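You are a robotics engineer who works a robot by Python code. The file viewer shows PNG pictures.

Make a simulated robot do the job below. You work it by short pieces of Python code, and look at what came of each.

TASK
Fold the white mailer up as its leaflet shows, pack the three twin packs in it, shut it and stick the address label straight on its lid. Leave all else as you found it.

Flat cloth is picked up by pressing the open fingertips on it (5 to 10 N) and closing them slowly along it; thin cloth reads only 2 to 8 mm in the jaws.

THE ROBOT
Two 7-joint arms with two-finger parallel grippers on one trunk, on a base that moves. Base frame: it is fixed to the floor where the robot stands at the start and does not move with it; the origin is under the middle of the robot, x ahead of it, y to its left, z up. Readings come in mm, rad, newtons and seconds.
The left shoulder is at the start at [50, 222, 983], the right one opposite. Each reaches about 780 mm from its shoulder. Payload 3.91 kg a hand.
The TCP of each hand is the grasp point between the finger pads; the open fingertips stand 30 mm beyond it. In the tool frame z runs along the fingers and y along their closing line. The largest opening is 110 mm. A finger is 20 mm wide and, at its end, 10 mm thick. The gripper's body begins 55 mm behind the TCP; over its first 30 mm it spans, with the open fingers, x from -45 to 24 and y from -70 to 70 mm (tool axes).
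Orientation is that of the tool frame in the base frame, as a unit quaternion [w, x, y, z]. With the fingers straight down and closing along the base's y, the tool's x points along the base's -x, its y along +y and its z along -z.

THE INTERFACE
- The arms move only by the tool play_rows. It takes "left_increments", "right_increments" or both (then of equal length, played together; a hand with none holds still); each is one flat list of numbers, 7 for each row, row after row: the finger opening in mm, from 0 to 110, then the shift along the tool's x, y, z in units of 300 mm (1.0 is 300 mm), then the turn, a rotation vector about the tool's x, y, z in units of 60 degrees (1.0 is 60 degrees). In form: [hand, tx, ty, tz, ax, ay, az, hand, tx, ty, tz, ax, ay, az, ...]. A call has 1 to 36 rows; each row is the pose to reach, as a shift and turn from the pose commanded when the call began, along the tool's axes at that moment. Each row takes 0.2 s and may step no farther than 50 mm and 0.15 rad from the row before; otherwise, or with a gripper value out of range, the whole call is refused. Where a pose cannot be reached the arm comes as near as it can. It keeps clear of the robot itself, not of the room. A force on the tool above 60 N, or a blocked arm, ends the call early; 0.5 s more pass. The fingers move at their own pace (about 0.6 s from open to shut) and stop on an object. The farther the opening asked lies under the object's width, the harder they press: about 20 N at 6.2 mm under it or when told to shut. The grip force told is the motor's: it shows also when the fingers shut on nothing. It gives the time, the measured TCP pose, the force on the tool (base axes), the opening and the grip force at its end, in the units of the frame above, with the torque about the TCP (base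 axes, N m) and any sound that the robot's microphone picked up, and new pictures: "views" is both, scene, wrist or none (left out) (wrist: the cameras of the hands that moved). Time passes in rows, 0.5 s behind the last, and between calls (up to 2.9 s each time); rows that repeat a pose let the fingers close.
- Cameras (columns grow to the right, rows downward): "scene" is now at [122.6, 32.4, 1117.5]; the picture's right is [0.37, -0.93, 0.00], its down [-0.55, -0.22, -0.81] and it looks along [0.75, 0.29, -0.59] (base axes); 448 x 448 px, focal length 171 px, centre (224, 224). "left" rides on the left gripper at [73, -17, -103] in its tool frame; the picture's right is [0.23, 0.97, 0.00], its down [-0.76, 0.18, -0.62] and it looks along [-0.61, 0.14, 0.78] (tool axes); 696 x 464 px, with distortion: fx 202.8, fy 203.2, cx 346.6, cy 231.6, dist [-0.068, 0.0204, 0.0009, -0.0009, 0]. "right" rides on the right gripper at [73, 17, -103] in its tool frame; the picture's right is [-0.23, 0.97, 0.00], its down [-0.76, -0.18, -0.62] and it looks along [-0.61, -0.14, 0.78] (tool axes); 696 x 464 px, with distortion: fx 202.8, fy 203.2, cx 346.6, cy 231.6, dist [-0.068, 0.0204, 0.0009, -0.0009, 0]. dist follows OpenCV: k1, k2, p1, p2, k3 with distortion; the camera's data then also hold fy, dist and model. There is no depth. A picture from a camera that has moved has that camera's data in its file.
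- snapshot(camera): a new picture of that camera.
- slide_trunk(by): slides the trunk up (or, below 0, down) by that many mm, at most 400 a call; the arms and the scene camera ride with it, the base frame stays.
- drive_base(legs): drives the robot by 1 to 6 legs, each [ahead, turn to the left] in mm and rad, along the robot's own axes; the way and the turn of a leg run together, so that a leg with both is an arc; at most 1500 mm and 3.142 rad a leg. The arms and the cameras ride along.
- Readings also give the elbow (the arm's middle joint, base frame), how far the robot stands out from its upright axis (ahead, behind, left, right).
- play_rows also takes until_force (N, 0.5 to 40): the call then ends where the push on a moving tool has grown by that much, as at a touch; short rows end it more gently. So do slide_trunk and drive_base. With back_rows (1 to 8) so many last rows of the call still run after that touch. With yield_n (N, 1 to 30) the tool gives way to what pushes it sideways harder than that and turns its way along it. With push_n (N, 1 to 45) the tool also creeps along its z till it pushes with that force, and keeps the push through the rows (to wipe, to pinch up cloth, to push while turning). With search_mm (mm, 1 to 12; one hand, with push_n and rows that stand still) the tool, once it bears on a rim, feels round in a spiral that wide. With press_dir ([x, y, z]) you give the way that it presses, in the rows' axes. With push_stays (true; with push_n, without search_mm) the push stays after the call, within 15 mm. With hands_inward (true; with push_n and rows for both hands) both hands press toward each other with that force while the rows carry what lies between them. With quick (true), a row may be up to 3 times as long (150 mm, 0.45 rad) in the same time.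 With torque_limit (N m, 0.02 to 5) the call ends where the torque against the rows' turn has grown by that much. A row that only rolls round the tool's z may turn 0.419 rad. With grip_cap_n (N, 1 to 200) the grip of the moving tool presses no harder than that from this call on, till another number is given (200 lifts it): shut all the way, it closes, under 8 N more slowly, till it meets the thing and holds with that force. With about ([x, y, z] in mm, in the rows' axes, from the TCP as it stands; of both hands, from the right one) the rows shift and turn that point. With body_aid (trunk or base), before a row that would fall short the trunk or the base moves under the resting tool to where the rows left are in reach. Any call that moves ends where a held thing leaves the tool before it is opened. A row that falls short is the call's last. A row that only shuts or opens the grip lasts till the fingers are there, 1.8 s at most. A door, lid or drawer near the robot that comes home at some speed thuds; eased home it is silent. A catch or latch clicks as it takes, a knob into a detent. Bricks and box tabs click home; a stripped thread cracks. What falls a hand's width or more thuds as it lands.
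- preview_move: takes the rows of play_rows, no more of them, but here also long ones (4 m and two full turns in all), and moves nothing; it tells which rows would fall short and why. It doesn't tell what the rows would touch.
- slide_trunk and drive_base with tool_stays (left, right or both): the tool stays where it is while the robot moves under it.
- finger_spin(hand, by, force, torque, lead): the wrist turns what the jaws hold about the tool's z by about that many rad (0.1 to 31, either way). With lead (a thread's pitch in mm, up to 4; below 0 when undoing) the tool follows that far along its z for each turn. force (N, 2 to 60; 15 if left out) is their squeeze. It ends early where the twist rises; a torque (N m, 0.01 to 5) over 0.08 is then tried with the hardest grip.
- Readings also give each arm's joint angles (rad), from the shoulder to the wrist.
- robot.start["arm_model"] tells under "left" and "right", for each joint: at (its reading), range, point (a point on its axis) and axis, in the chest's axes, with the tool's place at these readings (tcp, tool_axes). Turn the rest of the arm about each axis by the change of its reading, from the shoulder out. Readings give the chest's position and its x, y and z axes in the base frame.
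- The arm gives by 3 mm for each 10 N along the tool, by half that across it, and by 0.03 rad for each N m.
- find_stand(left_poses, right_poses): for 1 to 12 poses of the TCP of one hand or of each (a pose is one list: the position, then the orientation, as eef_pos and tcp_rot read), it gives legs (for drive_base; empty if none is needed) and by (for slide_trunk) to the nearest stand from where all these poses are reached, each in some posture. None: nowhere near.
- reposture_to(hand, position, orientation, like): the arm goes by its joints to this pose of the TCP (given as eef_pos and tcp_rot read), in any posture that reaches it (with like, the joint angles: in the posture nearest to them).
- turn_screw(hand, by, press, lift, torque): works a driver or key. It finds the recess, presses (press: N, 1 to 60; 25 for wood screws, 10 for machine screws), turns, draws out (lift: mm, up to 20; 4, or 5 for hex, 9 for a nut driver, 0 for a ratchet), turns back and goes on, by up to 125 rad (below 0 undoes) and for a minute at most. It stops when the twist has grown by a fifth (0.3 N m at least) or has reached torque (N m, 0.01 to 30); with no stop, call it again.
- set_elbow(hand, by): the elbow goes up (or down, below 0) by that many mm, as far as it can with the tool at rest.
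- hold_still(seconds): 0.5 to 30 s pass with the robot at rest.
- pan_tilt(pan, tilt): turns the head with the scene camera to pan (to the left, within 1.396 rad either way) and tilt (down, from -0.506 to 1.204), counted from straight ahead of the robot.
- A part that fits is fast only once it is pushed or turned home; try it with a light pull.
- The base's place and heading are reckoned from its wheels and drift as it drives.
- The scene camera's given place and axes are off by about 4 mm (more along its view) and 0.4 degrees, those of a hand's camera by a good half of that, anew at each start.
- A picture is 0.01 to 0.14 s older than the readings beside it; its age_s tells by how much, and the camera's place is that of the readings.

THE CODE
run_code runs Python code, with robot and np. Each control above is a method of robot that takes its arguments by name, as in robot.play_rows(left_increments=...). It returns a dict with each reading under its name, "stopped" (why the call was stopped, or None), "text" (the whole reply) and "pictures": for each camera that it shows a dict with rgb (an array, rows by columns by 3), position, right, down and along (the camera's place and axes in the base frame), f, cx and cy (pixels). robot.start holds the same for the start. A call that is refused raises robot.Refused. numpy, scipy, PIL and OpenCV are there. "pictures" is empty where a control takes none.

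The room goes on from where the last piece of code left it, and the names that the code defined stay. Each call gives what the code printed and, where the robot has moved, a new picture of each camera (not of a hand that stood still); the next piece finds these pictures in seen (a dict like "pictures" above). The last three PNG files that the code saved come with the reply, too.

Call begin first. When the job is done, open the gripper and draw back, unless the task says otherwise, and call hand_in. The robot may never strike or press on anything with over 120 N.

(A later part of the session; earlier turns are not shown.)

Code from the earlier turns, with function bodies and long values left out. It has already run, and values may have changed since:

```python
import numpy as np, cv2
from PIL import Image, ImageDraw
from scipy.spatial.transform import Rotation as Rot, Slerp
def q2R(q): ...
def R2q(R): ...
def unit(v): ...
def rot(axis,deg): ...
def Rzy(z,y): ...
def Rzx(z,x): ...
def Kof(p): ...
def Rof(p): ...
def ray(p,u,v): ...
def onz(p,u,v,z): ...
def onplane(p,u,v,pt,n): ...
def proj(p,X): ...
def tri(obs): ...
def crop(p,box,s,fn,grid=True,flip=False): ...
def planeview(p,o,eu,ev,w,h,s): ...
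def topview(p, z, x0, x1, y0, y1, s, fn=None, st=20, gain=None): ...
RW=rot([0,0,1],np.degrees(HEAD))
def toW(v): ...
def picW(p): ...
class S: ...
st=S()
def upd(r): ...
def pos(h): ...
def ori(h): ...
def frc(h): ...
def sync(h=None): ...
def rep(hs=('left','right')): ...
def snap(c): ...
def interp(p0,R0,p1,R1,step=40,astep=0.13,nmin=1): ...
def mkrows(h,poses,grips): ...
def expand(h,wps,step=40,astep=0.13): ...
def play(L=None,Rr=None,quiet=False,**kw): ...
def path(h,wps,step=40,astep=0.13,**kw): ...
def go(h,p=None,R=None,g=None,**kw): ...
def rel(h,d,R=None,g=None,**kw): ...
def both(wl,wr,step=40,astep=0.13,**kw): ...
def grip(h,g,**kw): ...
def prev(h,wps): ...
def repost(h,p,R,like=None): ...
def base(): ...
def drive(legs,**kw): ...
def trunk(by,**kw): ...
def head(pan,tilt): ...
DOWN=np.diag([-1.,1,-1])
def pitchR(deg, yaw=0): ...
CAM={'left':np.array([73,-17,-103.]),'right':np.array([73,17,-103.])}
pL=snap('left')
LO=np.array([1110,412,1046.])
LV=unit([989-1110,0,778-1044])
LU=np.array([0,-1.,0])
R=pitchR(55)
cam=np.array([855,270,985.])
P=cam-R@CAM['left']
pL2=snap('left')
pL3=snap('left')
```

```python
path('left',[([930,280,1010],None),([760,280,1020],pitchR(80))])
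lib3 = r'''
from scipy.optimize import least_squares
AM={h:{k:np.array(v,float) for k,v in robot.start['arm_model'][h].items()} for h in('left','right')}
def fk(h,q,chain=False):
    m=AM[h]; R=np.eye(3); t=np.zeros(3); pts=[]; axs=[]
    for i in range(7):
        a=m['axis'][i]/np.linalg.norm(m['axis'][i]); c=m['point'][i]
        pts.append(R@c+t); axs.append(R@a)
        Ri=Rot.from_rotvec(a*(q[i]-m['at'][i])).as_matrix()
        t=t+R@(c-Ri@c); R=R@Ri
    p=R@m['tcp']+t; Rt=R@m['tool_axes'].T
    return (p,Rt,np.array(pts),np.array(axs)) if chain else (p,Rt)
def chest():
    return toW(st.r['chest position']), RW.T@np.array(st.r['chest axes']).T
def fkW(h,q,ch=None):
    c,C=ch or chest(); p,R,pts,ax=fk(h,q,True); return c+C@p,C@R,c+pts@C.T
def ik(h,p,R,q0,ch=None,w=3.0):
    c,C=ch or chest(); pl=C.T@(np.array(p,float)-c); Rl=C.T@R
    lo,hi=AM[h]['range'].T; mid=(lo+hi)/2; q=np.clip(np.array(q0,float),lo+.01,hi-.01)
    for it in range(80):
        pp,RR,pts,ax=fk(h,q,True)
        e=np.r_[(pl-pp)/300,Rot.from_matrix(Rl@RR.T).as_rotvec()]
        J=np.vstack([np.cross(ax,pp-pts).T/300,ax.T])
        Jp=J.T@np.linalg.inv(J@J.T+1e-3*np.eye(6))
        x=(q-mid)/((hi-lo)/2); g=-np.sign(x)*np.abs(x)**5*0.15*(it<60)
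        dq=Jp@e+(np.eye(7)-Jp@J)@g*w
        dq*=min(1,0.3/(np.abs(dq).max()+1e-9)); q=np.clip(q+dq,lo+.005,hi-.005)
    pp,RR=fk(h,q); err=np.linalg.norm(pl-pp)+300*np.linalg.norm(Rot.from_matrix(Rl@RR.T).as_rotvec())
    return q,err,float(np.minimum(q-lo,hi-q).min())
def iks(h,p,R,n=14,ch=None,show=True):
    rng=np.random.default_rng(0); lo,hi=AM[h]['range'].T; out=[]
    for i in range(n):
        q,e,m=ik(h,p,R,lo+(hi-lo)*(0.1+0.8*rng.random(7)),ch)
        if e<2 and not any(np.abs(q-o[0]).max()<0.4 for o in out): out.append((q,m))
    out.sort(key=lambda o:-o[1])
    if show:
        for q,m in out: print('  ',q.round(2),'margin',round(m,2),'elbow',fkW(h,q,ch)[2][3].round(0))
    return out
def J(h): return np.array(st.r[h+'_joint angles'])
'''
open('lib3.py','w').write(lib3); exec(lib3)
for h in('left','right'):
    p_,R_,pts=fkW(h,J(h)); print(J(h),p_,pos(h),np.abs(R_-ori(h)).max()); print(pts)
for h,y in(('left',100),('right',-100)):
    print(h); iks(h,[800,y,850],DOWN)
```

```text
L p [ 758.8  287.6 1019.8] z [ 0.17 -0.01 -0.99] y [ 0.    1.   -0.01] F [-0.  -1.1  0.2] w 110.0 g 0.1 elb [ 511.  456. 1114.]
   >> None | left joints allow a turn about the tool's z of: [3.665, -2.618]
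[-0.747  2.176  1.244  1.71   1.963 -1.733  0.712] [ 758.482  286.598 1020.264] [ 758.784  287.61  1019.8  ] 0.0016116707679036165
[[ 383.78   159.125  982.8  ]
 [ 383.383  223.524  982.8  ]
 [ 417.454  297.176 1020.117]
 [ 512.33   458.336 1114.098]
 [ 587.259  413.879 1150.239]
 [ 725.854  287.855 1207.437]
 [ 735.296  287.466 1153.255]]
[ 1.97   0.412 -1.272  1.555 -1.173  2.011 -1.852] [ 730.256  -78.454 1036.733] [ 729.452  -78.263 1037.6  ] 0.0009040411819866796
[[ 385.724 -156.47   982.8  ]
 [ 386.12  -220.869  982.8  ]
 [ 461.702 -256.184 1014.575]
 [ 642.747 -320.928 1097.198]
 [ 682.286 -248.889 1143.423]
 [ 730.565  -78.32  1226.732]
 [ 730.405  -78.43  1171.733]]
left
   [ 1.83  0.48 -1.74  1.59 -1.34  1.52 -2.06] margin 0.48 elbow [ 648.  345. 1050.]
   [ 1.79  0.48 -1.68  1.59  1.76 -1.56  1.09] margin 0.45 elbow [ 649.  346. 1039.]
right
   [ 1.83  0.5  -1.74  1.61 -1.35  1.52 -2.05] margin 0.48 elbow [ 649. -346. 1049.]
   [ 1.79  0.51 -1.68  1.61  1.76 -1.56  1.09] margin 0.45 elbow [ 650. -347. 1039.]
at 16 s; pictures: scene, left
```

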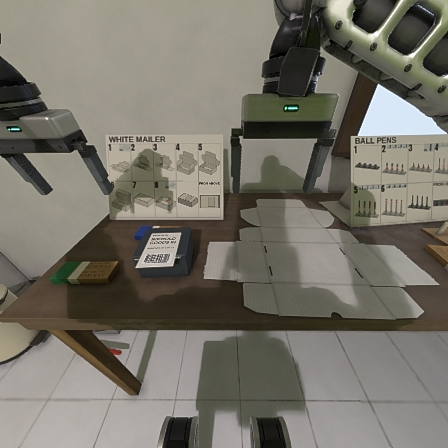

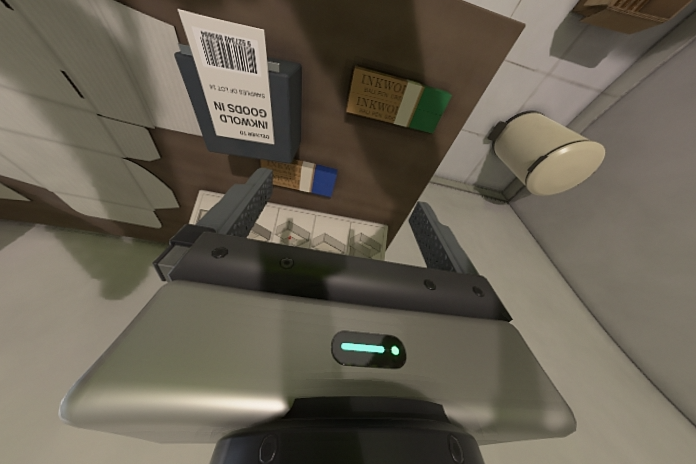

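```python
drive([[0,0.9],[-295,0],[0,-0.9]])
b=base()
try:
    repost('left',[b[0]+400,b[1]+200,1020],DOWN,like=[1.9,0.45,-1.4,1.6,-1.2,1.9,-1.9])
except robot.Refused as e: print(e)
go('right',[b[0]+400,b[1]-200,1020],DOWN)
print(base())
```

```text
base [ 145.277 -231.157   -0.02   983.3  ] None
L p [ 544.8  -30.6 1019. ] z [-0.  0. -1.] y [0. 1. 0.] F [ 0.2 -1.2 -0.6] w 110.0 g 0.1 elb [ 379.  186. 1121.]
[2.255, 0.799, -1.709, 1.719, -1.04, 1.848, -2.161]
R p [ 546.9 -435.  1023. ] z [ 0.  0. -1.] y [0. 1. 0.] F [-0.5 -0.4 -0.6] w 110.1 g 0.1 elb [ 372. -645. 1122.]
   >> None | right joints allow a turn about the tool's z of: [5.585, -0.873]
[ 145.277 -231.157   -0.02   983.5  ]
at 30 s; pictures: scene, right, left
```

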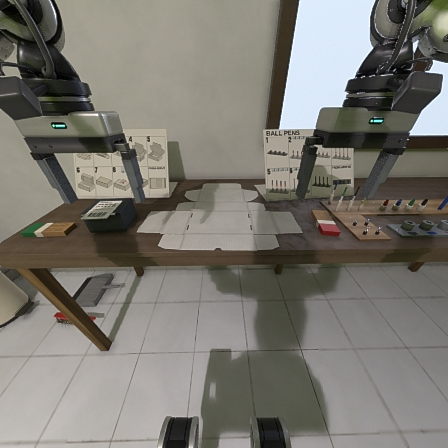

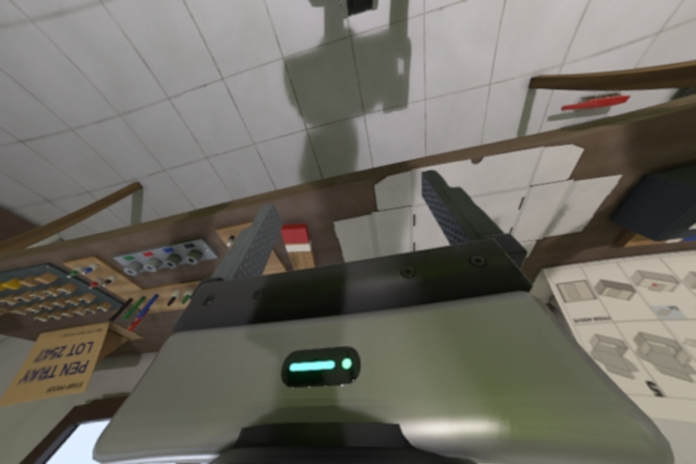

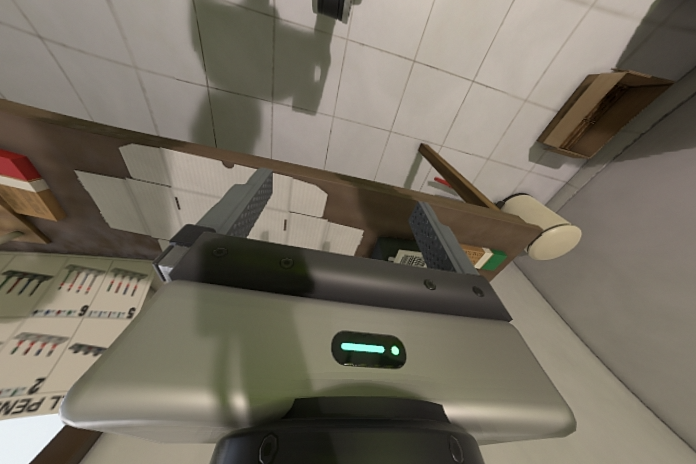

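```python
drive([[0,0.015],[170,0]])
head(0,0.75)
go('left',[820,-150,960],DOWN)
pa=snap('left'); ps=snap('scene')
topview(pa,777,600,1000,-560,100,2,'a.png',st=20)
```

```text
base [ 311.24  -229.634   -0.005  983.2  ] None
L p [ 817.5 -149.4  963.4] z [ 0.  0. -1.] y [-0.01  1.    0.  ] F [-0.2  0.1 -0.1] w 110.0 g 0.0 elb [ 623.   58. 1107.]
   >> None | left joints allow a turn about the tool's z of: [0.698, -5.585]
at 34 s; pictures: scene, right, left, a.png
```

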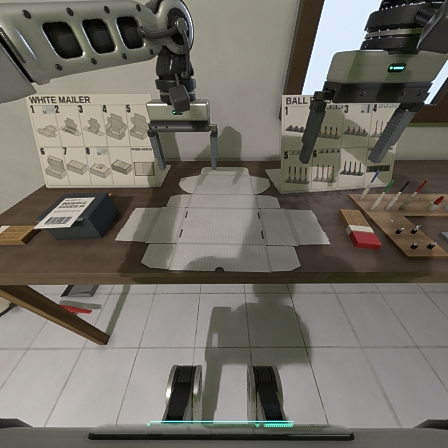

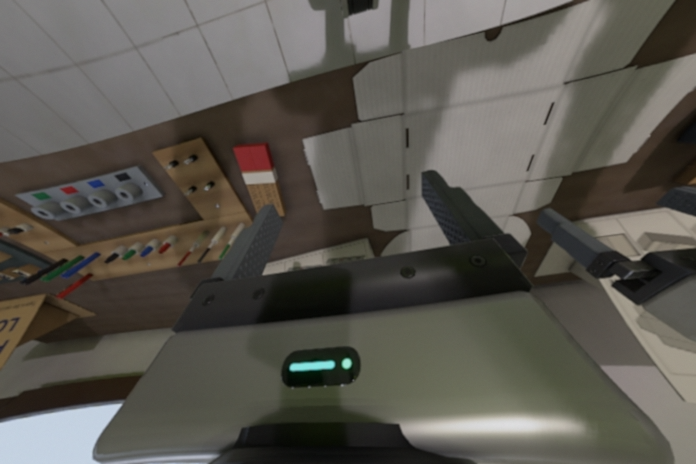

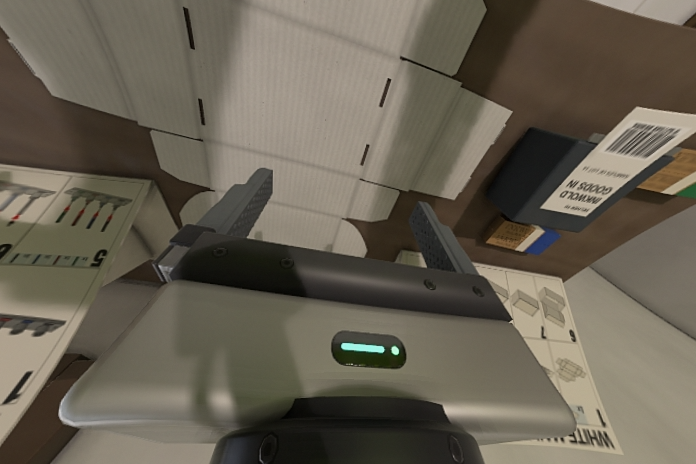

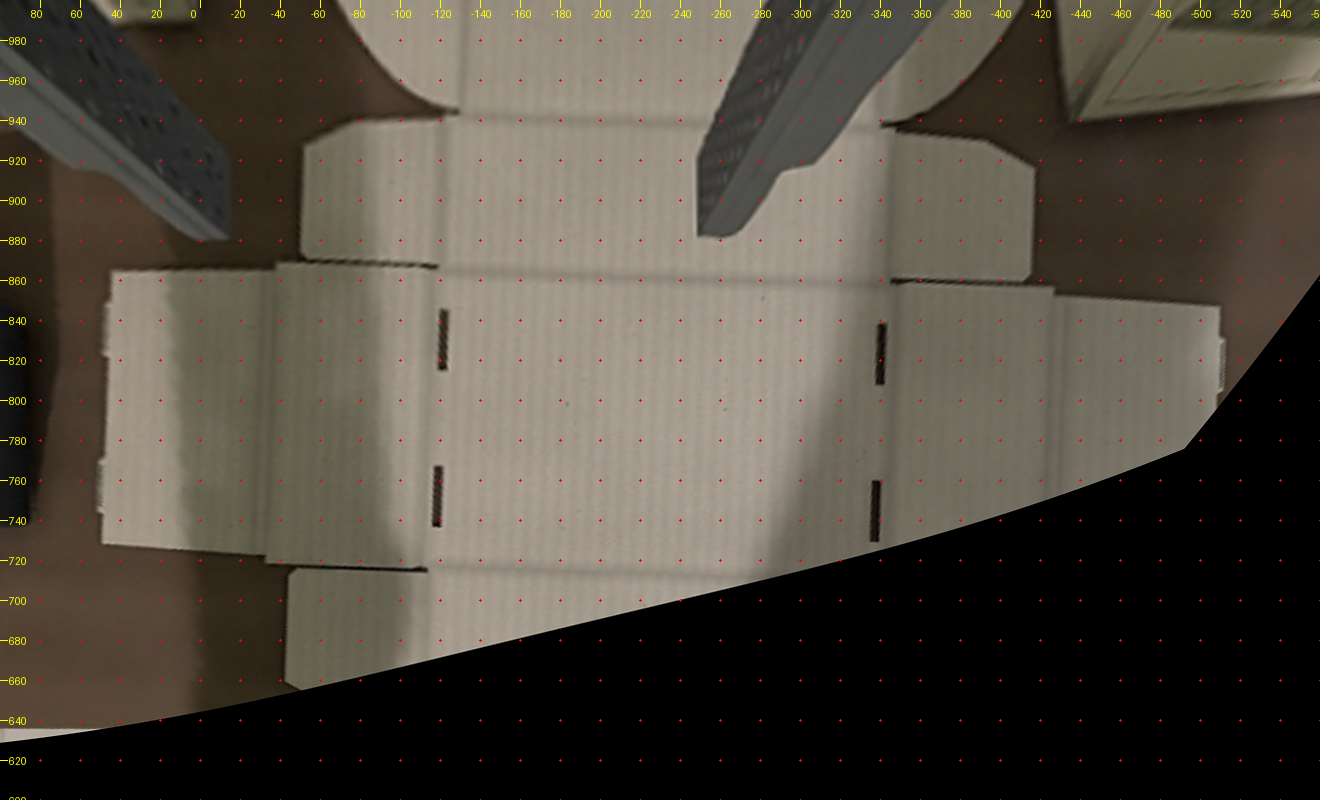

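```python
go('right',[720,-520,1020],DOWN)
go('left',[720,-210,990],DOWN); pb=snap('left')
go('left',[980,-210,1000],pitchR(80)); pc=snap('left')
topview(pc,777,850,1200,-520,60,2.2,'b.png',st=20)
topview(pb,777,600,960,-560,100,2,'a.png',st=20)
path('left',[([740,-210,950],pitchR(55)),([720,-210,860],pitchR(30))]); pd_=snap('left')
crop(pd_,(0,0,696,260),2,'c.png',grid=False,flip=True)
```

```text
R p [ 720.4 -520.2 1019.5] z [-0.  0. -1.] y [-0.01  1.    0.  ] F [-0.4  0.3  0.3] w 110.1 g 0.1 elb [ 507. -683. 1102.]
   >> None | right joints allow a turn about the tool's z of: [5.585, -0.524]
L p [ 721.7 -208.8  991.8] z [ 0.  0. -1.] y [-0.01  1.    0.  ] F [-0.4  0.2  0.2] w 110.0 g 0.2 elb [ 608.   51. 1143.]
   >> None | left joints allow a turn about the tool's z of: [1.222, -5.411]
!! off target left 83.1 0.053
L p [ 896.9 -210.3  999. ] z [ 0.12  0.   -0.99] y [0. 1. 0.] F [-0.2  1.2 -0.4] w 110.0 g 0.1 elb [ 624. -104. 1089.]
   >> None | left hand out of reach, approached as far as the arm can: row 5 (row 5: the arm is stretched; short by 9.0 mm and 0.0 rad) ; left joints allow a turn about the tool's z of: [0.349, -5.76]
L p [ 719.6 -213.4  858.9] z [ 0.87 -0.   -0.5 ] y [ 0.    1.   -0.01] F [ 0.2 -1.  -0.8] w 110.0 g 0.0 elb [ 618.    3. 1135.]
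   >> None | left joints allow a turn about the tool's z of: [2.094, -4.538]
at 41 s; pictures: scene, right, left, b.png, a.png, c.png
```

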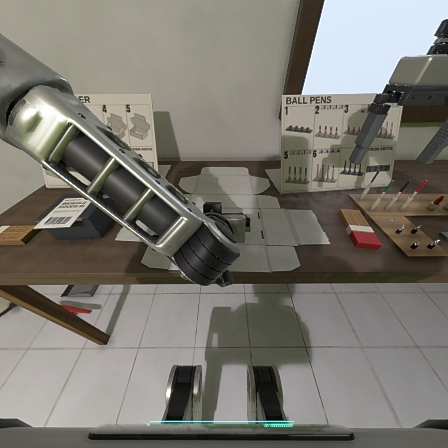

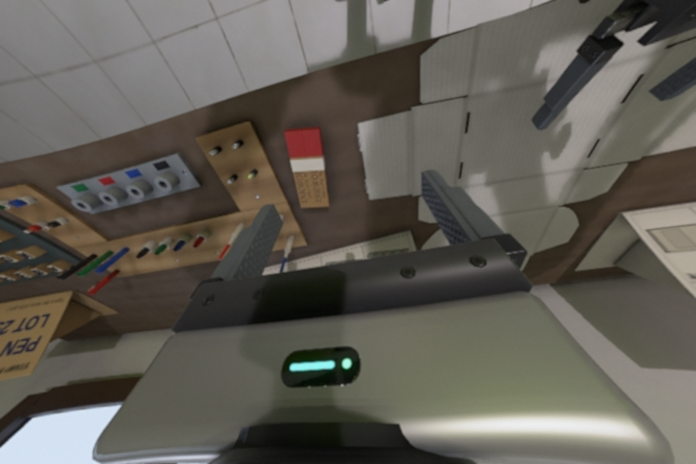

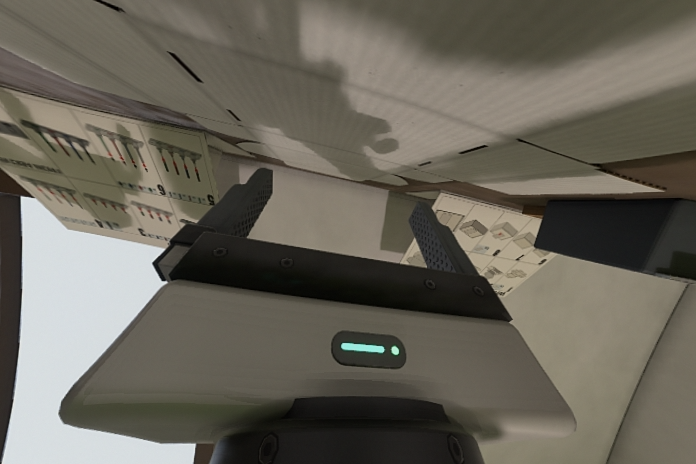

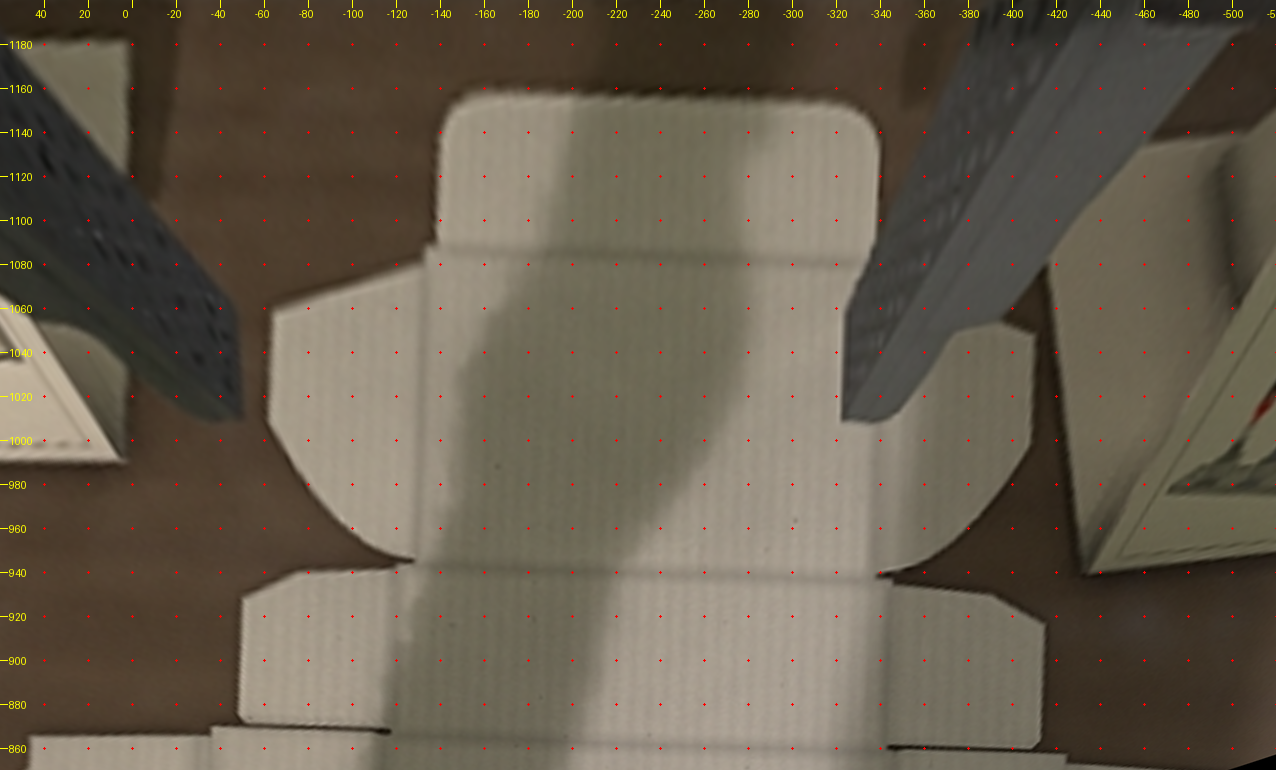

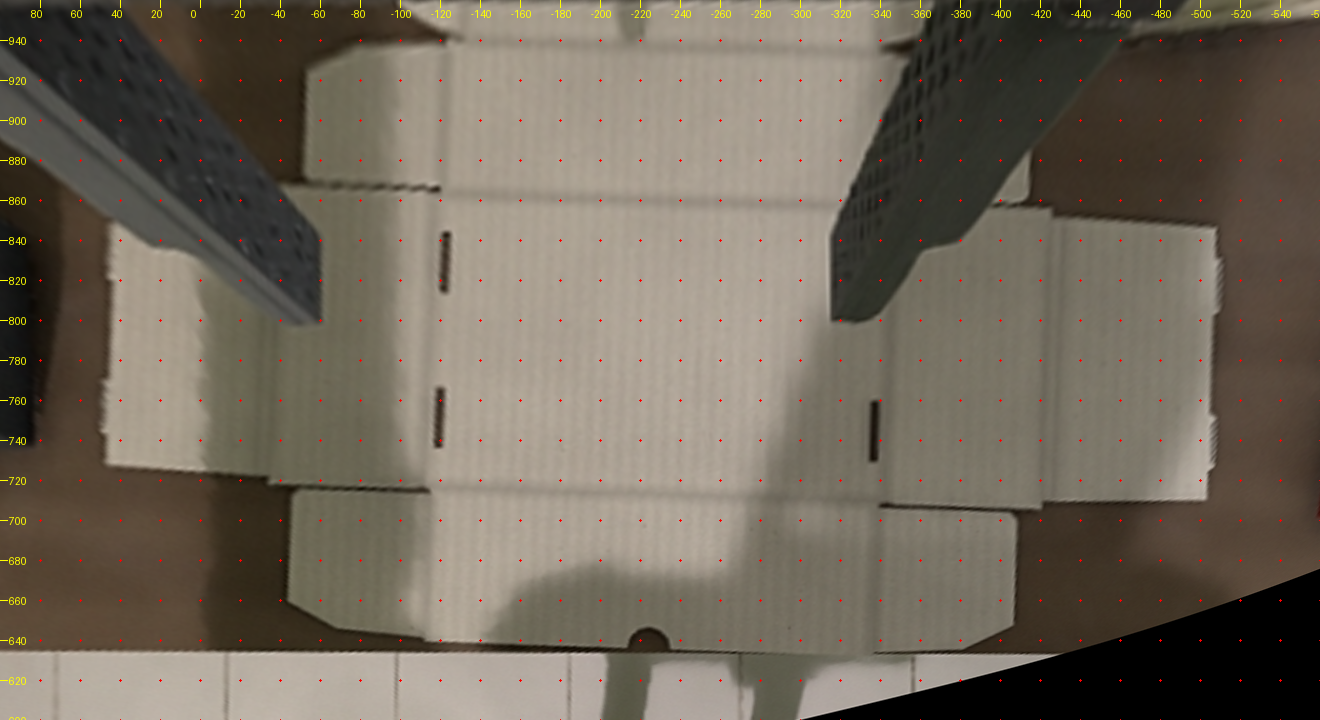

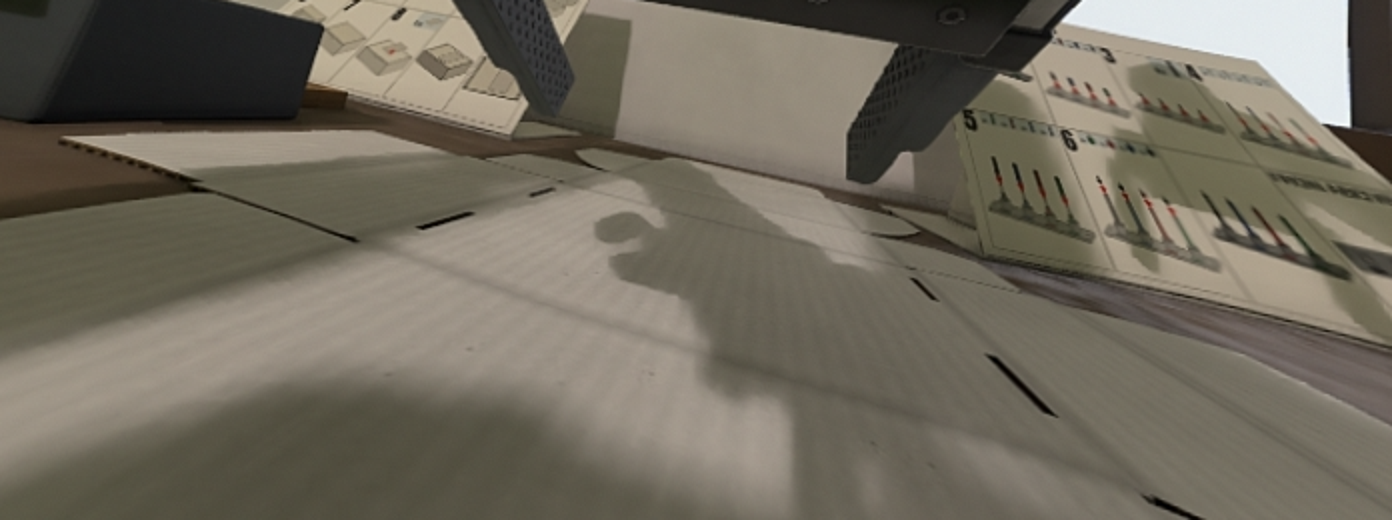

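```python
go('left',[690,-200,960],pitchR(40))
go('right',[800,-400,930],DOWN,g=30)
go('left',[700,-290,950],pitchR(35,-35))
pf=snap('left')
uv=proj(pf,pos('right')); print(uv)
u,v=uv.astype(int)
crop(pf,(max(u-90,0),max(v-70,0),u+90,v+130),5,'a.png',grid=False,flip=True)
```

```text
L p [ 693.1 -200.2  957.6] z [ 0.76 -0.   -0.65] y [ 0.  1. -0.] F [-0.4 -0.3  0. ] w 110.0 g 0.1 elb [ 565.   67. 1189.]
   >> None | left joints allow a turn about the tool's z of: [1.92, -4.363]
R p [ 798.9 -401.9  928.1] z [-0.  0. -1.] y [-0.  1.  0.] F [-0.2  0.7 -0.4] w 30.4 g 0.0 elb [ 592. -602. 1099.]
   >> None | right joints allow a turn about the tool's z of: [5.585, -0.698]
L p [ 702.2 -289.2  946.5] z [ 0.67 -0.47 -0.57] y [0.58 0.82 0.  ] F [ 0.6 -0.8 -0.2] w 110.0 g 0.0 elb [ 594.   72. 1154.]
   >> None | left joints allow a turn about the tool's z of: [2.793, -5.585]
[307.719 200.562]
at 46 s; pictures: scene, right, left, a.png
```

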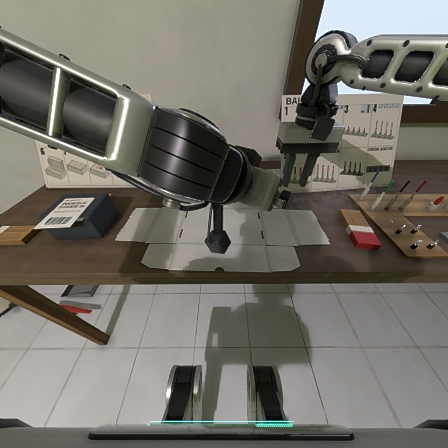

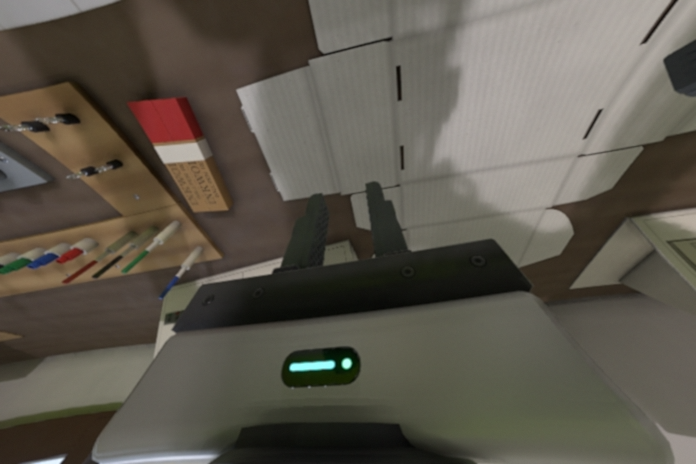

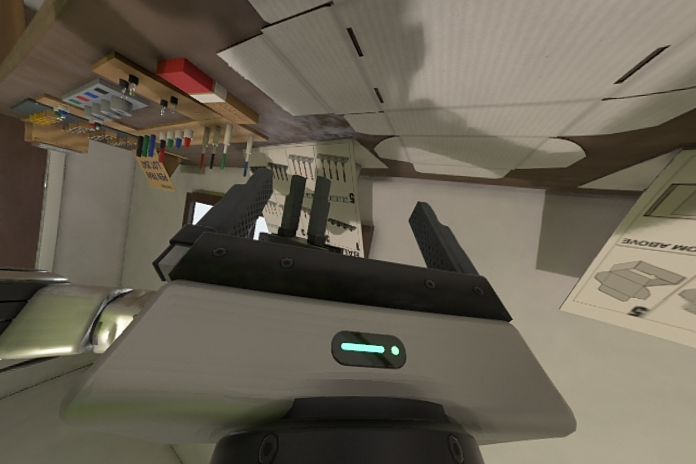

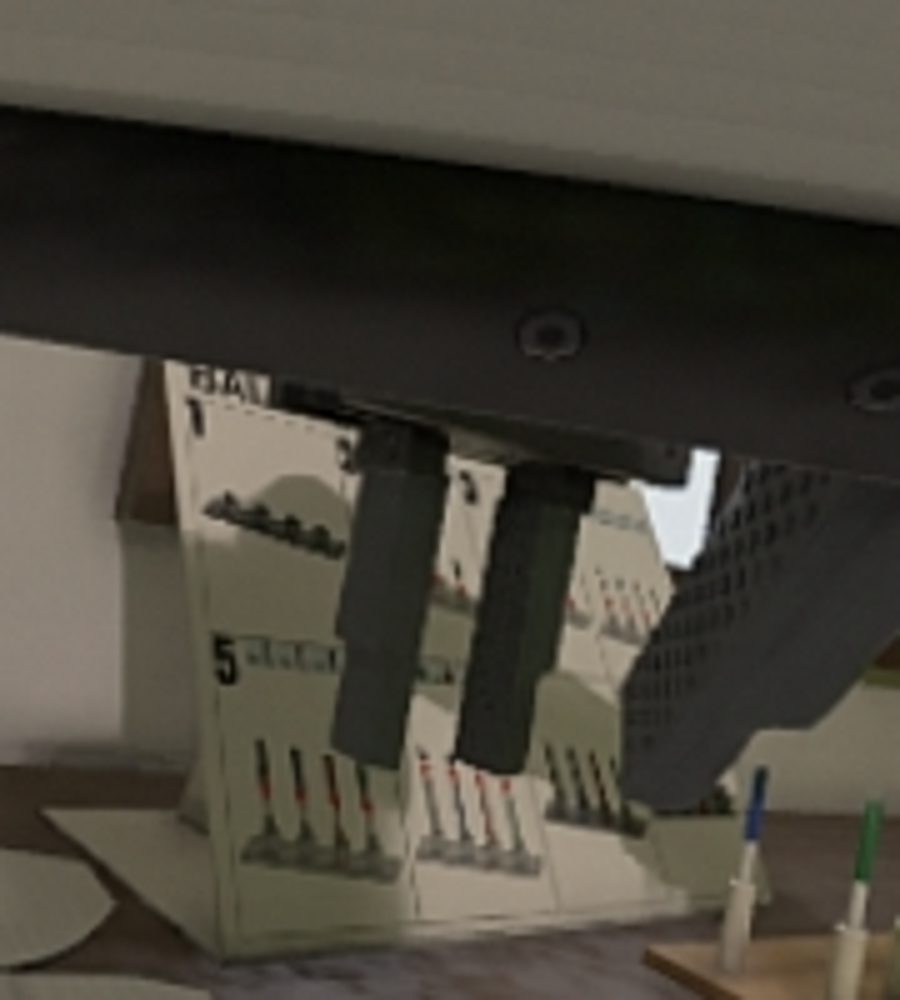

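```python
path('left',[([680,-150,980],pitchR(60),0),([680,0,900],DOWN)])
go('right',[680,-470,830],DOWN,g=0)
def touch(h,d,f=3,step=3,**kw):
    ok=rel(h,d,step=step,until_force=f,**kw); return pos(h)
touch('right',[0,0,-35]); 
r=upd(robot.hold_still(seconds=0.6)); rep('right')
rel('right',[0,0,25])
go('left',[680,0,825]); touch('left',[0,0,-30]); r=upd(robot.hold_still(seconds=0.6)); rep('left'); rel('left',[0,0,25])
```

```text
L p [679.9   1.9 896.1] z [-0.   -0.01 -1.  ] y [ 0.    1.   -0.01] F [-0.2  0.7  0.1] w 0.2 g 13.5 elb [ 507.  235. 1083.]
   >> None | left joints allow a turn about the tool's z of: [0.873, -5.236]
R p [ 677.7 -472.9  828.8] z [-0.  0. -1.] y [-0.  1.  0.] F [-0.4  0.   0.1] w 0.0 g 15.6 elb [ 506. -705. 1040.]
   >> None | right joints allow a turn about the tool's z of: [5.236, -0.873]
R p [ 678.6 -470.4  809.1] z [-0.  0. -1.] y [-0.  1.  0.] F [0.4 0.2 0.1] w 0.0 g 15.9 elb [ 512. -703. 1038.]
   >> stopped in row 9 (right hand): the force on the tool changed by as much as was asked; the commanded pose now lies on the row's line, as far along as the tool got | right joints allow a turn about the tool's z of: [5.061, -0.873] ; stopped in row 9 (right hand): the force on the tool changed by as much as was asked; the commanded pose now lies on the row's line, as far along as the tool got
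R p [ 678.6 -470.4  809.1] z [-0.  0. -1.] y [-0.  1.  0.] F [ 0.2 -0.3 -0.4] w 0.0 g 15.6 elb [ 512. -703. 1038.]
R p [ 677.3 -470.2  835.8] z [-0.  0. -1.] y [-0.  1.  0.] F [ 0.5 -0.1  0.6] w 0.0 g 16.1 elb [ 510. -704. 1045.]
   >> None | right joints allow a turn about the tool's z of: [5.236, -0.873]
L p [681.8   3.8 817.6] z [-0. -0. -1.] y [-0.  1. -0.] F [-0.4  0.2  0.3] w 0.2 g 13.5 elb [ 514.  237. 1060.]
   >> None | left joints allow a turn about the tool's z of: [0.873, -5.236]
L p [681.3   1.1 809.5] z [ 0. -0. -1.] y [-0.  1. -0.] F [ 0.2 -0.9  0.9] w 0.2 g 13.7 elb [ 521.  234. 1057.]
   >> stopped in row 5 (left hand): the force on the tool changed by as much as was asked; the commanded pose now lies on the row's line, as far along as the tool got | left joints allow a turn about the tool's z of: [0.873, -5.061] ; stopped in row 5 (left hand): the force on the tool changed by as much as was asked; the commanded pose now lies on the row's line, as far along as the tool got
L p [681.2   1.2 809.5] z [ 0. -0. -1.] y [-0.  1. -0.] F [-0.4  0.7  0.8] w 0.2 g 14.3 elb [ 521.  231. 1057.]
L p [680.5   3.  835.9] z [-0. -0. -1.] y [-0.  1. -0.] F [ 0.5  0.2 -0.1] w 0.2 g 13.8 elb [ 513.  237. 1060.]
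   >> None | left joints allow a turn about the tool's z of: [0.873, -5.236]
at 58 s; pictures: scene, right, left
```

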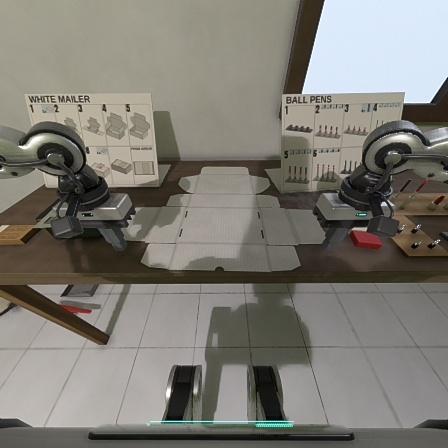

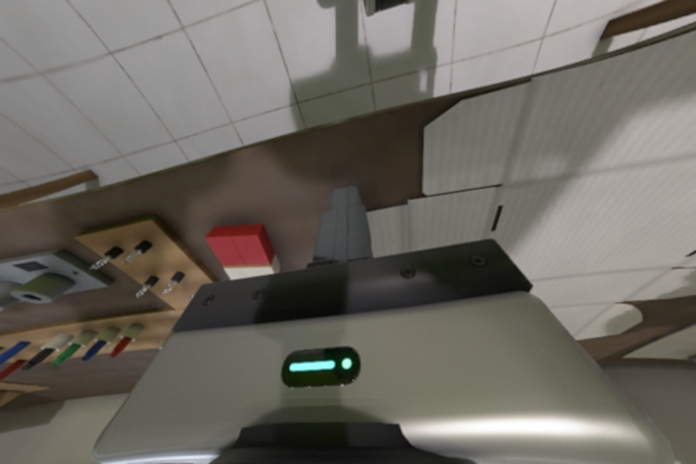

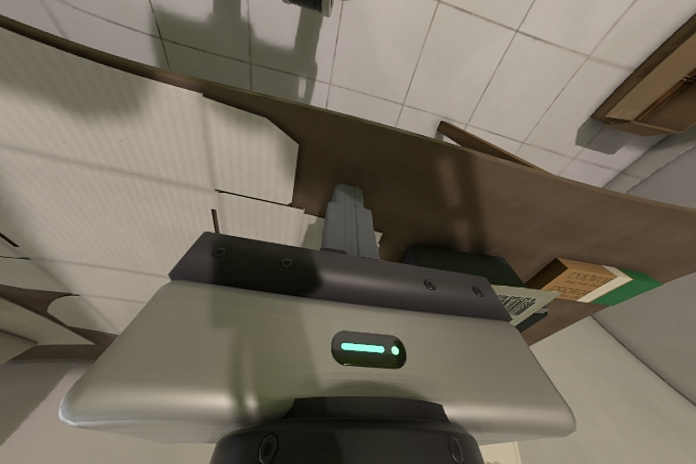

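```python
def rep(hs=('left','right')):
    r=st.r
    if isinstance(hs,str): hs=[hs]
    for h in hs:
        R=ori(h)
        print(h[0].upper(),'p',pos(h).round(1),'z',R[:,2].round(2),'y',R[:,1].round(2),'F',frc(h).round(1),'w',r[h+'_gripper_width'],'g',r[h+'_grasp_force'],'q',J(h).round(1))
    ex=[l for l in r['text'].split('\n') if not any(l.startswith(k) for k in('left_','right_','clock','trunk travel','robot x','stands','chest','head pan','left joints allow','right joints allow'))]
    ex=[l[:260] for l in ex]
    if ex: print('   >>',' ; '.join(ex))
def hold(t=0.6,hs=('left','right')):
    upd(robot.hold_still(seconds=t)); rep(hs)
go('right',[786,-290,840],DOWN)
print(st.cmd['right'][0]); hold(1,'right'); 
path('right',[(None,)]*4)
sync('right'); go('right',[786,-290,840],DOWN); hold(1,'right')
sync('right'); go('right',[786,-290,820],DOWN)
for z in (815,813,812,811,810,809,808):
    path('right',[([786,-290,z],),(None,),(None,)])
```

```text
R p [ 786.3 -289.8  842.1] z [-0. -0. -1.] y [-0.  1. -0.] F [0.7 0.4 0.6] w 0.0 g 16.0 q [ 1.8  0.3 -1.8  1.5 -1.3  1.5 -2.1]
[ 786. -290.  840.]
R p [ 786.3 -290.1  842.3] z [-0. -0. -1.] y [-0.  1. -0.] F [ 0.  -0.3 -0.2] w 0.0 g 15.7 q [ 1.8  0.3 -1.8  1.5 -1.3  1.5 -2.1]
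R p [ 786.3 -290.1  842.2] z [-0. -0. -1.] y [-0.  1. -0.] F [-0.2  0.6 -0.6] w 0.0 g 16.1 q [ 1.8  0.3 -1.8  1.5 -1.3  1.5 -2.1]
R p [ 786.3 -288.6  839. ] z [ 0.01 -0.   -1.  ] y [ 0.  1. -0.] F [ 0.3 -0.3 -0.4] w 0.0 g 16.3 q [ 1.8  0.3 -1.8  1.5 -1.3  1.5 -2. ]
R p [ 786.2 -288.5  838.9] z [ 0.01 -0.   -1.  ] y [ 0.  1. -0.] F [ 0.5 -0.1  0.3] w 0.0 g 15.6 q [ 1.8  0.3 -1.8  1.5 -1.3  1.5 -2. ]
R p [ 787.  -292.   820.3] z [-0.    0.01 -1.  ] y [-0.01  1.    0.01] F [ 1.6 -0.1 -0.3] w 0.0 g 16.2 q [ 1.8  0.3 -1.8  1.5 -1.3  1.4 -2.1]
R p [ 787.  -290.5  816.1] z [-0.    0.01 -1.  ] y [-0.01  1.    0.01] F [-0.2 -0.3 -0.1] w 0.0 g 15.6 q [ 1.8  0.3 -1.8  1.5 -1.3  1.4 -2.1]
R p [ 786.4 -292.2  814. ] z [-0.    0.01 -1.  ] y [-0.01  1.    0.01] F [-0.  -0.7  0.4] w 0.0 g 16.3 q [ 1.8  0.3 -1.8  1.5 -1.3  1.4 -2.1]
R p [ 784.7 -289.7  812.9] z [-0.    0.01 -1.  ] y [-0.01  1.    0.01] F [-0.1  0.6  1.2] w 0.0 g 16.1 q [ 1.8  0.3 -1.8  1.5 -1.3  1.4 -2.1]
R p [ 784.7 -289.7  812.9] z [-0.    0.01 -1.  ] y [-0.01  1.    0.01] F [ 1.2 -0.2  2.4] w 0.0 g 16.2 q [ 1.8  0.3 -1.8  1.5 -1.3  1.4 -2. ]
R p [ 784.7 -289.7  812.9] z [ 0.    0.01 -1.  ] y [-0.01  1.    0.01] F [-0.1 -1.   5.5] w 0.0 g 15.6 q [ 1.8  0.3 -1.8  1.5 -1.3  1.4 -2. ]
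R p [ 784.7 -289.7  812.8] z [-0.  0. -1.] y [-0.  1.  0.] F [-0.6 -2.5  7.4] w 0.0 g 15.6 q [ 1.8  0.3 -1.8  1.5 -1.3  1.4 -2. ]
R p [ 784.6 -289.7  812.8] z [-0.  0. -1.] y [-0.  1.  0.] F [-1.7 -4.2 10.4] w 0.0 g 15.4 q [ 1.8  0.3 -1.8  1.5 -1.3  1.4 -2. ]
at 70 s; pictures: scene, right
```

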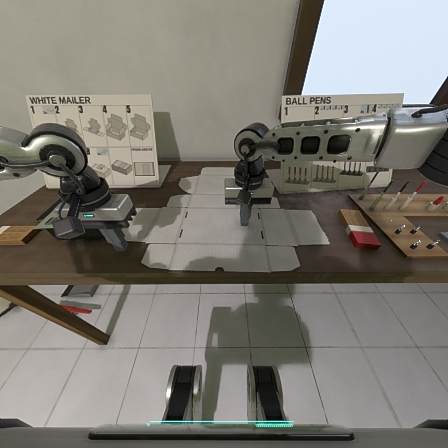

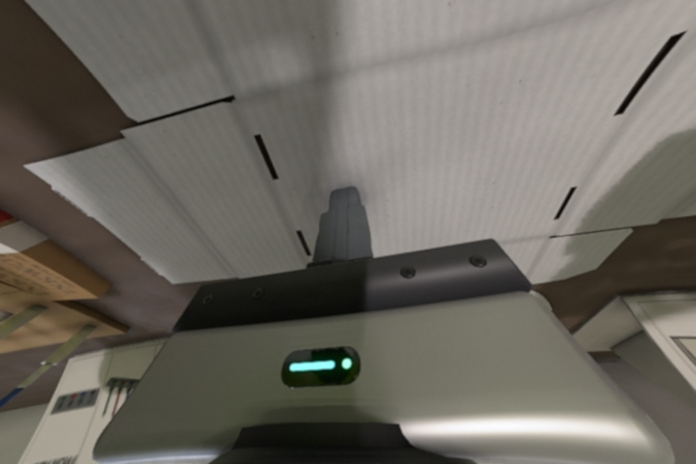

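```python
def play(L=None,Rr=None,quiet=False,free=True,**kw):
    D={h:v for h,v in(('left',L),('right',Rr)) if v is not None}
    n=max(len(v[0]) for v in D.values())
    for h,(P,G) in list(D.items()): D[h]=(P+[P[-1]]*(n-len(P)),G+[G[-1]]*(n-len(G)))
    for i in range(0,n,36):
        a={h+'_increments':mkrows(h,P[i:i+36],G[i:i+36]) for h,(P,G) in D.items()}
        r=upd(robot.play_rows(**a,**kw)); bad=False
        for h,(P,G) in D.items():
            k=min(i+36,n)-1
            st.cmd[h]=P[k]; st.grip[h]=G[k]
            dv=pos(h)-P[k][0]; rv=Rot.from_matrix(ori(h)@P[k][1].T).as_rotvec()
            e=np.linalg.norm(dv); ea=np.linalg.norm(rv)
            if r['stopped'] or kw.get('push_n') or kw.get('yield_n'): sync(h)
            elif e>10+0.35*np.linalg.norm(frc(h)) or ea>0.08: print('!! off target',h,round(e,1),round(ea,3)); sync(h); bad=True
            elif free and np.linalg.norm(frc(h))<1.6:
                st.cmd[h]=(P[k][0]+0.25*dv,Rot.from_rotvec(0.25*rv).as_matrix()@P[k][1])
        if r['stopped'] or bad: break
    if not quiet or r['stopped'] or bad: rep(list(D))
    return not (r['stopped'] or bad)
rel('right',[0,0,40]); both([([660,-30,980],DOWN)],[([660,-430,980],DOWN)])
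ZT=779.2; ZB=782.6
def tool(az,el,roll=0):
    # fingers point toward azimuth az (deg, 0=+x, 90=+y), el deg below horizontal; roll about tool z; roll 0: camera under/behind
    return pitchR(el,az)@rot([0,0,1],roll)
ch=(np.array([240,-230,983.]),np.eye(3))
def trackq(h,q,p,R,ch):
    p0,R0,_=fkW(h,q,ch); worst=9; emax=0
    for pp,RR in interp(p0,R0,np.array(p,float),R,60,0.3):
        q,e,m=ik(h,pp,RR,q,ch); worst=min(worst,m); emax=max(emax,e)
    return q,emax,worst
for nm,p_,R_ in [('down',[700,-150,830],tool(0,90)),('yaw-90',[700,-150,830],tool(-90,90)),('side60',[700,-130,810],tool(-90,60)),('side35',[700,-130,810],tool(-90,35)),('side35 camup',[700,-130,810],tool(-90,35,180)),('side20 r90',[800,-120,850],tool(-90,20,90)),('side20 r-90',[800,-120,850],tool(-90,20,-90)),('front45',[600,-200,790],tool(0,45)),('down180',[700,-150,830],tool(180,90)),('back60',[780,-150,850],tool(-135,60))]:
    print(nm)
    for q0 in ([1.83,0.48,-1.74,1.59,-1.34,1.52,-2.06],[1.79,0.48,-1.68,1.59,1.76,-1.56,1.09]):
        q,e,m=trackq('left',np.array(q0),p_,R_,ch); print('   ',q.round(1),round(e,1),round(m,2))
```

```text
R p [ 787.2 -288.5  847.6] z [-0.    0.01 -1.  ] y [-0.    1.    0.01] F [0.  0.1 0.5] w 0.0 g 15.9 q [ 1.9  0.3 -1.8  1.5 -1.3  1.5 -2.1]
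L p [659.5 -30.9 982.7] z [ 0. -0. -1.] y [-0.  1. -0.] F [-0.3  0.7 -0.5] w 0.2 g 13.7 q [ 2.4  0.9 -1.8  2.  -1.   1.7 -2.1]
R p [ 659.5 -432.3  983.2] z [-0.    0.01 -1.  ] y [-0.    1.    0.01] F [-0.5  0.3 -0.2] w 0.0 g 15.9 q [ 2.2  0.9 -1.7  2.  -1.   1.8 -2. ]
down
    [ 1.8  0.4 -1.7  1.6 -1.4  1.5 -2. ] 0.0 0.52
    [ 1.7  0.5 -1.7  1.6  1.7 -1.5  1.1] 0.0 0.47
yaw-90
    [ 1.6  0.5 -1.5  1.6 -1.5  1.7 -3. ] 167.6 0.0
    [ 1.7  0.5 -1.7  1.6  1.7 -1.5 -0.4] 0.0 0.45
side60
    [ 1.1  0.7 -1.   1.7 -1.5  1.5 -3. ] 235.5 0.0
    [ 1.3  0.8 -1.3  1.7  1.7 -1.3 -0.7] 0.0 0.51
side35
    [ 0.7  0.5 -0.4  1.7 -1.6  1.5 -3. ] 305.8 0.0
    [ 0.8  0.7 -0.7  1.7  1.8 -1.3 -0.9] 0.0 0.56
side35 camup
    [ 1.1  0.9 -1.2  1.7 -1.1  1.  -1. ] 0.0 0.5
    [ 0.9  0.8 -0.9  1.7  1.9 -1.2  2.2] 0.0 0.45
side20 r90
    [ 1.7  0.6 -2.1  1.1 -2.9 -1.1 -3. ] 173.6 0.0
    [ 0.9  0.4 -0.4  1.1  1.8 -1.5 -2.8] 0.0 0.25
side20 r-90
    [ 1.   0.5 -0.6  1.1 -1.2  1.5 -2.8] 0.0 0.22
    [ 1.   0.4 -0.5  1.1  1.9 -1.5  0.4] 0.0 0.53
front45
    [ 1.9  0.1 -2.1  2.3 -2.3  1.5 -0.8] 0.0 0.18
    [ 1.7  0.3 -1.9  2.3  0.8 -1.7  2.1] 0.0 0.18
down180
    [ 1.6  0.5 -1.5  1.6 -1.6  1.7 -3. ] 638.7 0.0
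    [ 1.7  0.5 -1.7  1.6  1.7 -1.5 -2. ] 0.0 0.45
back60
    [ 1.4  0.2 -1.   0.7 -1.5  1.9 -3. ] 564.7 0.0
    [ 1.6  0.2 -1.4  0.7  2.  -1.8 -1.8] 0.0 0.2
at 72 s; pictures: scene, right, left
```

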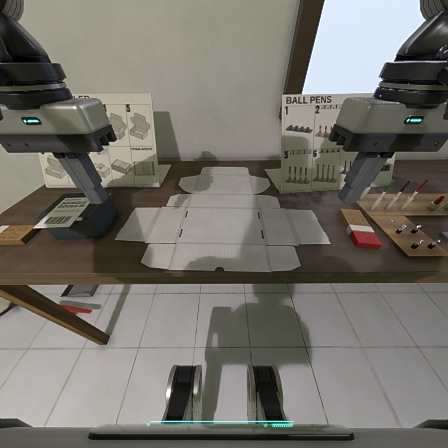

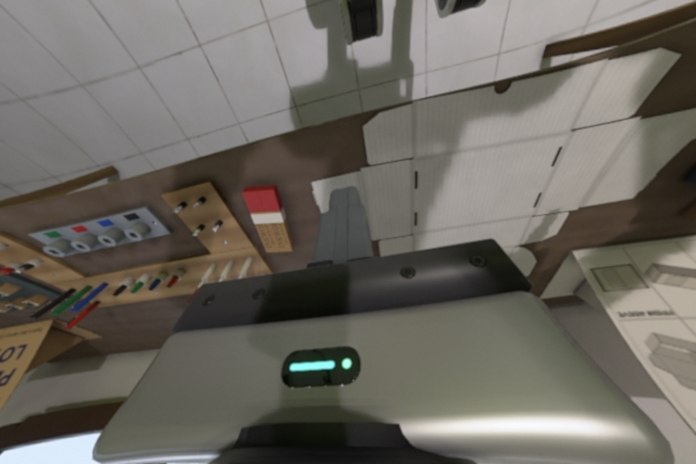

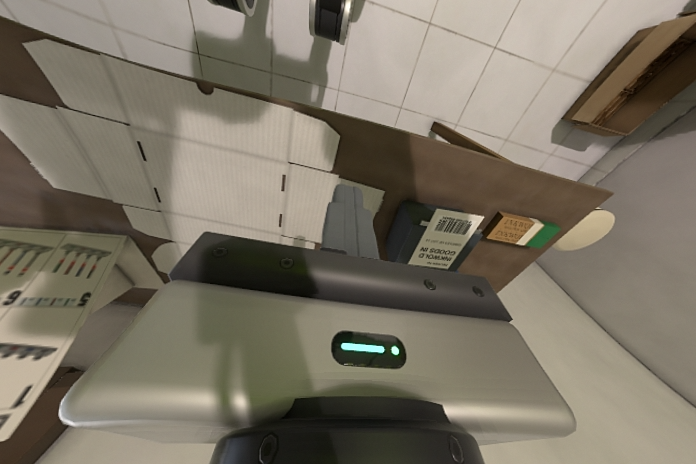

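```python
both([([680,0,1030],DOWN)],[([680,-460,1030],DOWN)])
drive([[-70,0]])
for h,y in(('left',0),('right',-460)):
    q,e,m=ik(h,[620,y,1020],DOWN,[2.2,0.9,-1.7,1.8,2.1,-1.8,1.0]); print(q,e,m)
    try: repost(h,[620,y,1020],DOWN,like=q)
    except robot.Refused as e: print(e)
print(base())
```

```text
L p [ 678.8    1.3 1033. ] z [-0.   -0.01 -1.  ] y [-0.    1.   -0.01] F [-0.4  0.3 -0.1] w 0.2 g 13.5 q [ 2.4  0.9 -1.8  1.8 -1.   1.8 -2.2]
R p [ 678.1 -460.7 1030.2] z [-0.  0. -1.] y [-0.  1.  0.] F [ 0.4 -0.7  0. ] w 0.0 g 15.7 q [ 2.3  0.9 -1.7  1.8 -1.   1.9 -2.2]
base [ 243.587 -228.385   -0.003  981.7  ] None
[ 2.295  0.897 -1.718  1.789  2.112 -1.879  0.949] 2.698761411569194e-13 0.12813945708667696
L p [ 621.2   -0.6 1020. ] z [ 0. -0. -1.] y [-0.  1. -0.] F [-0.1 -0.3 -1. ] w 0.2 g 13.6 q [ 2.4  0.9 -1.9  1.8  2.2 -1.8  0.9]
[2.438, 0.874, -1.904, 1.791, 2.171, -1.796, 0.899]
[ 2.292  0.881 -1.718  1.778  2.113 -1.875  0.941] 6.22428308161204e-13 0.1325853498377494
R p [ 620.6 -460.8 1019.5] z [ 0. -0. -1.] y [ 0.  1. -0.] F [ 1.3 -0.3  0.3] w 0.0 g 15.8 q [ 2.2  0.9 -1.7  1.8  2.1 -1.9  1. ]
[2.244, 0.885, -1.656, 1.782, 2.094, -1.899, 0.963]
[ 243.271 -228.392   -0.003  981.2  ]
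at 86 s; pictures: scene, right, left
```

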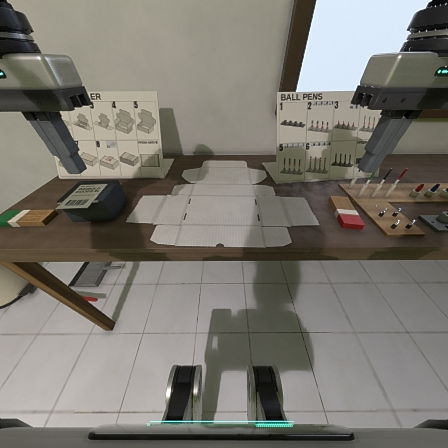

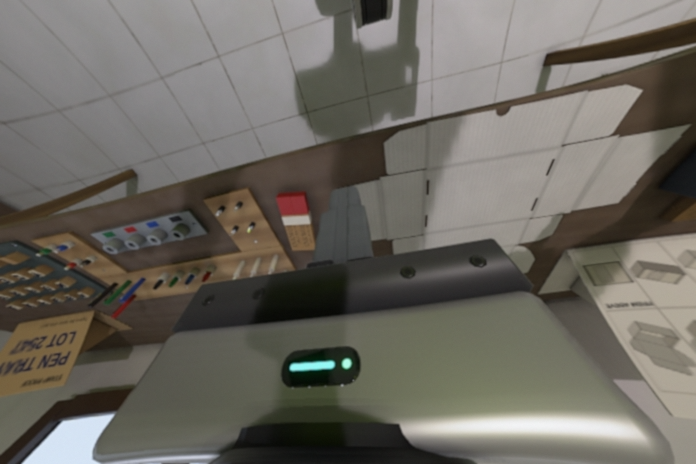

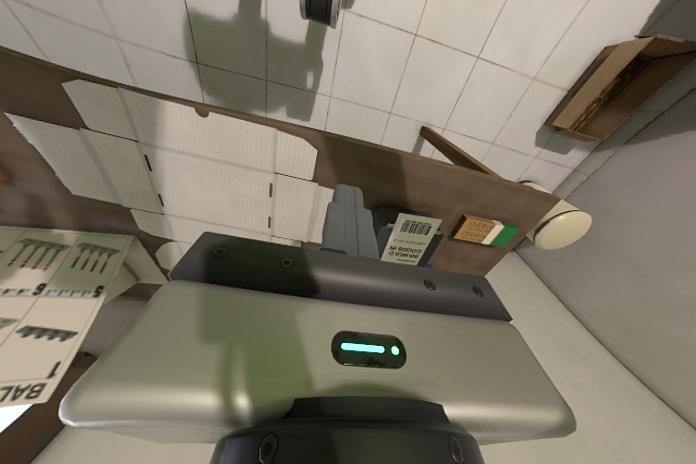

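```python
def boxview(p,B,z,u0,u1,v0,v1,s,fn=None,stp=20,gain=None):
    Rb=rot([0,0,1],B[2]); o=np.array([B[0],B[1],z])+Rb@np.array([u1,v1,0])
    a=planeview(p,o,-Rb[:,1],-Rb[:,0],v1-v0,u1-u0,s)
    if gain is not None: a=np.clip((a.astype(float)-gain[0])*255/(gain[1]-gain[0]),0,255).astype(np.uint8)
    im=Image.fromarray(a); d=ImageDraw.Draw(im)
    for y in range(int(np.ceil(v0/stp))*stp,int(v1),stp):
        u=(v1-y)*s; d.line([(u,0),(u,7)],fill=(255,255,0)); d.text((u-9,8),str(y),fill=(255,255,0))
        for x in range(int(np.ceil(u0/stp))*stp,int(u1),stp):
            v=(u1-x)*s; d.point([(u,v),(u+1,v),(u,v+1),(u-1,v),(u,v-1)],fill=(255,0,0))
    for x in range(int(np.ceil(u0/stp))*stp,int(u1),stp):
        v=(u1-x)*s; d.line([(0,v),(7,v)],fill=(255,255,0)); d.text((9,v-5),str(x),fill=(255,255,0))
    if fn: im.save(fn)
    return im
B0=[787,-229,-2.0]
boxview(pa,B0,ZB,-120,180,-100,300,3.4,'a.png',gain=(60,190))
boxview(pb,B0,ZB,-170,130,-300,100,3.4,'b.png',gain=(60,190))
boxview(pc,B0,ZB,60,380,-200,200,3.2,'c.png',gain=(60,190))
```

```text
at 86 s; pictures: a.png, b.png, c.png
```

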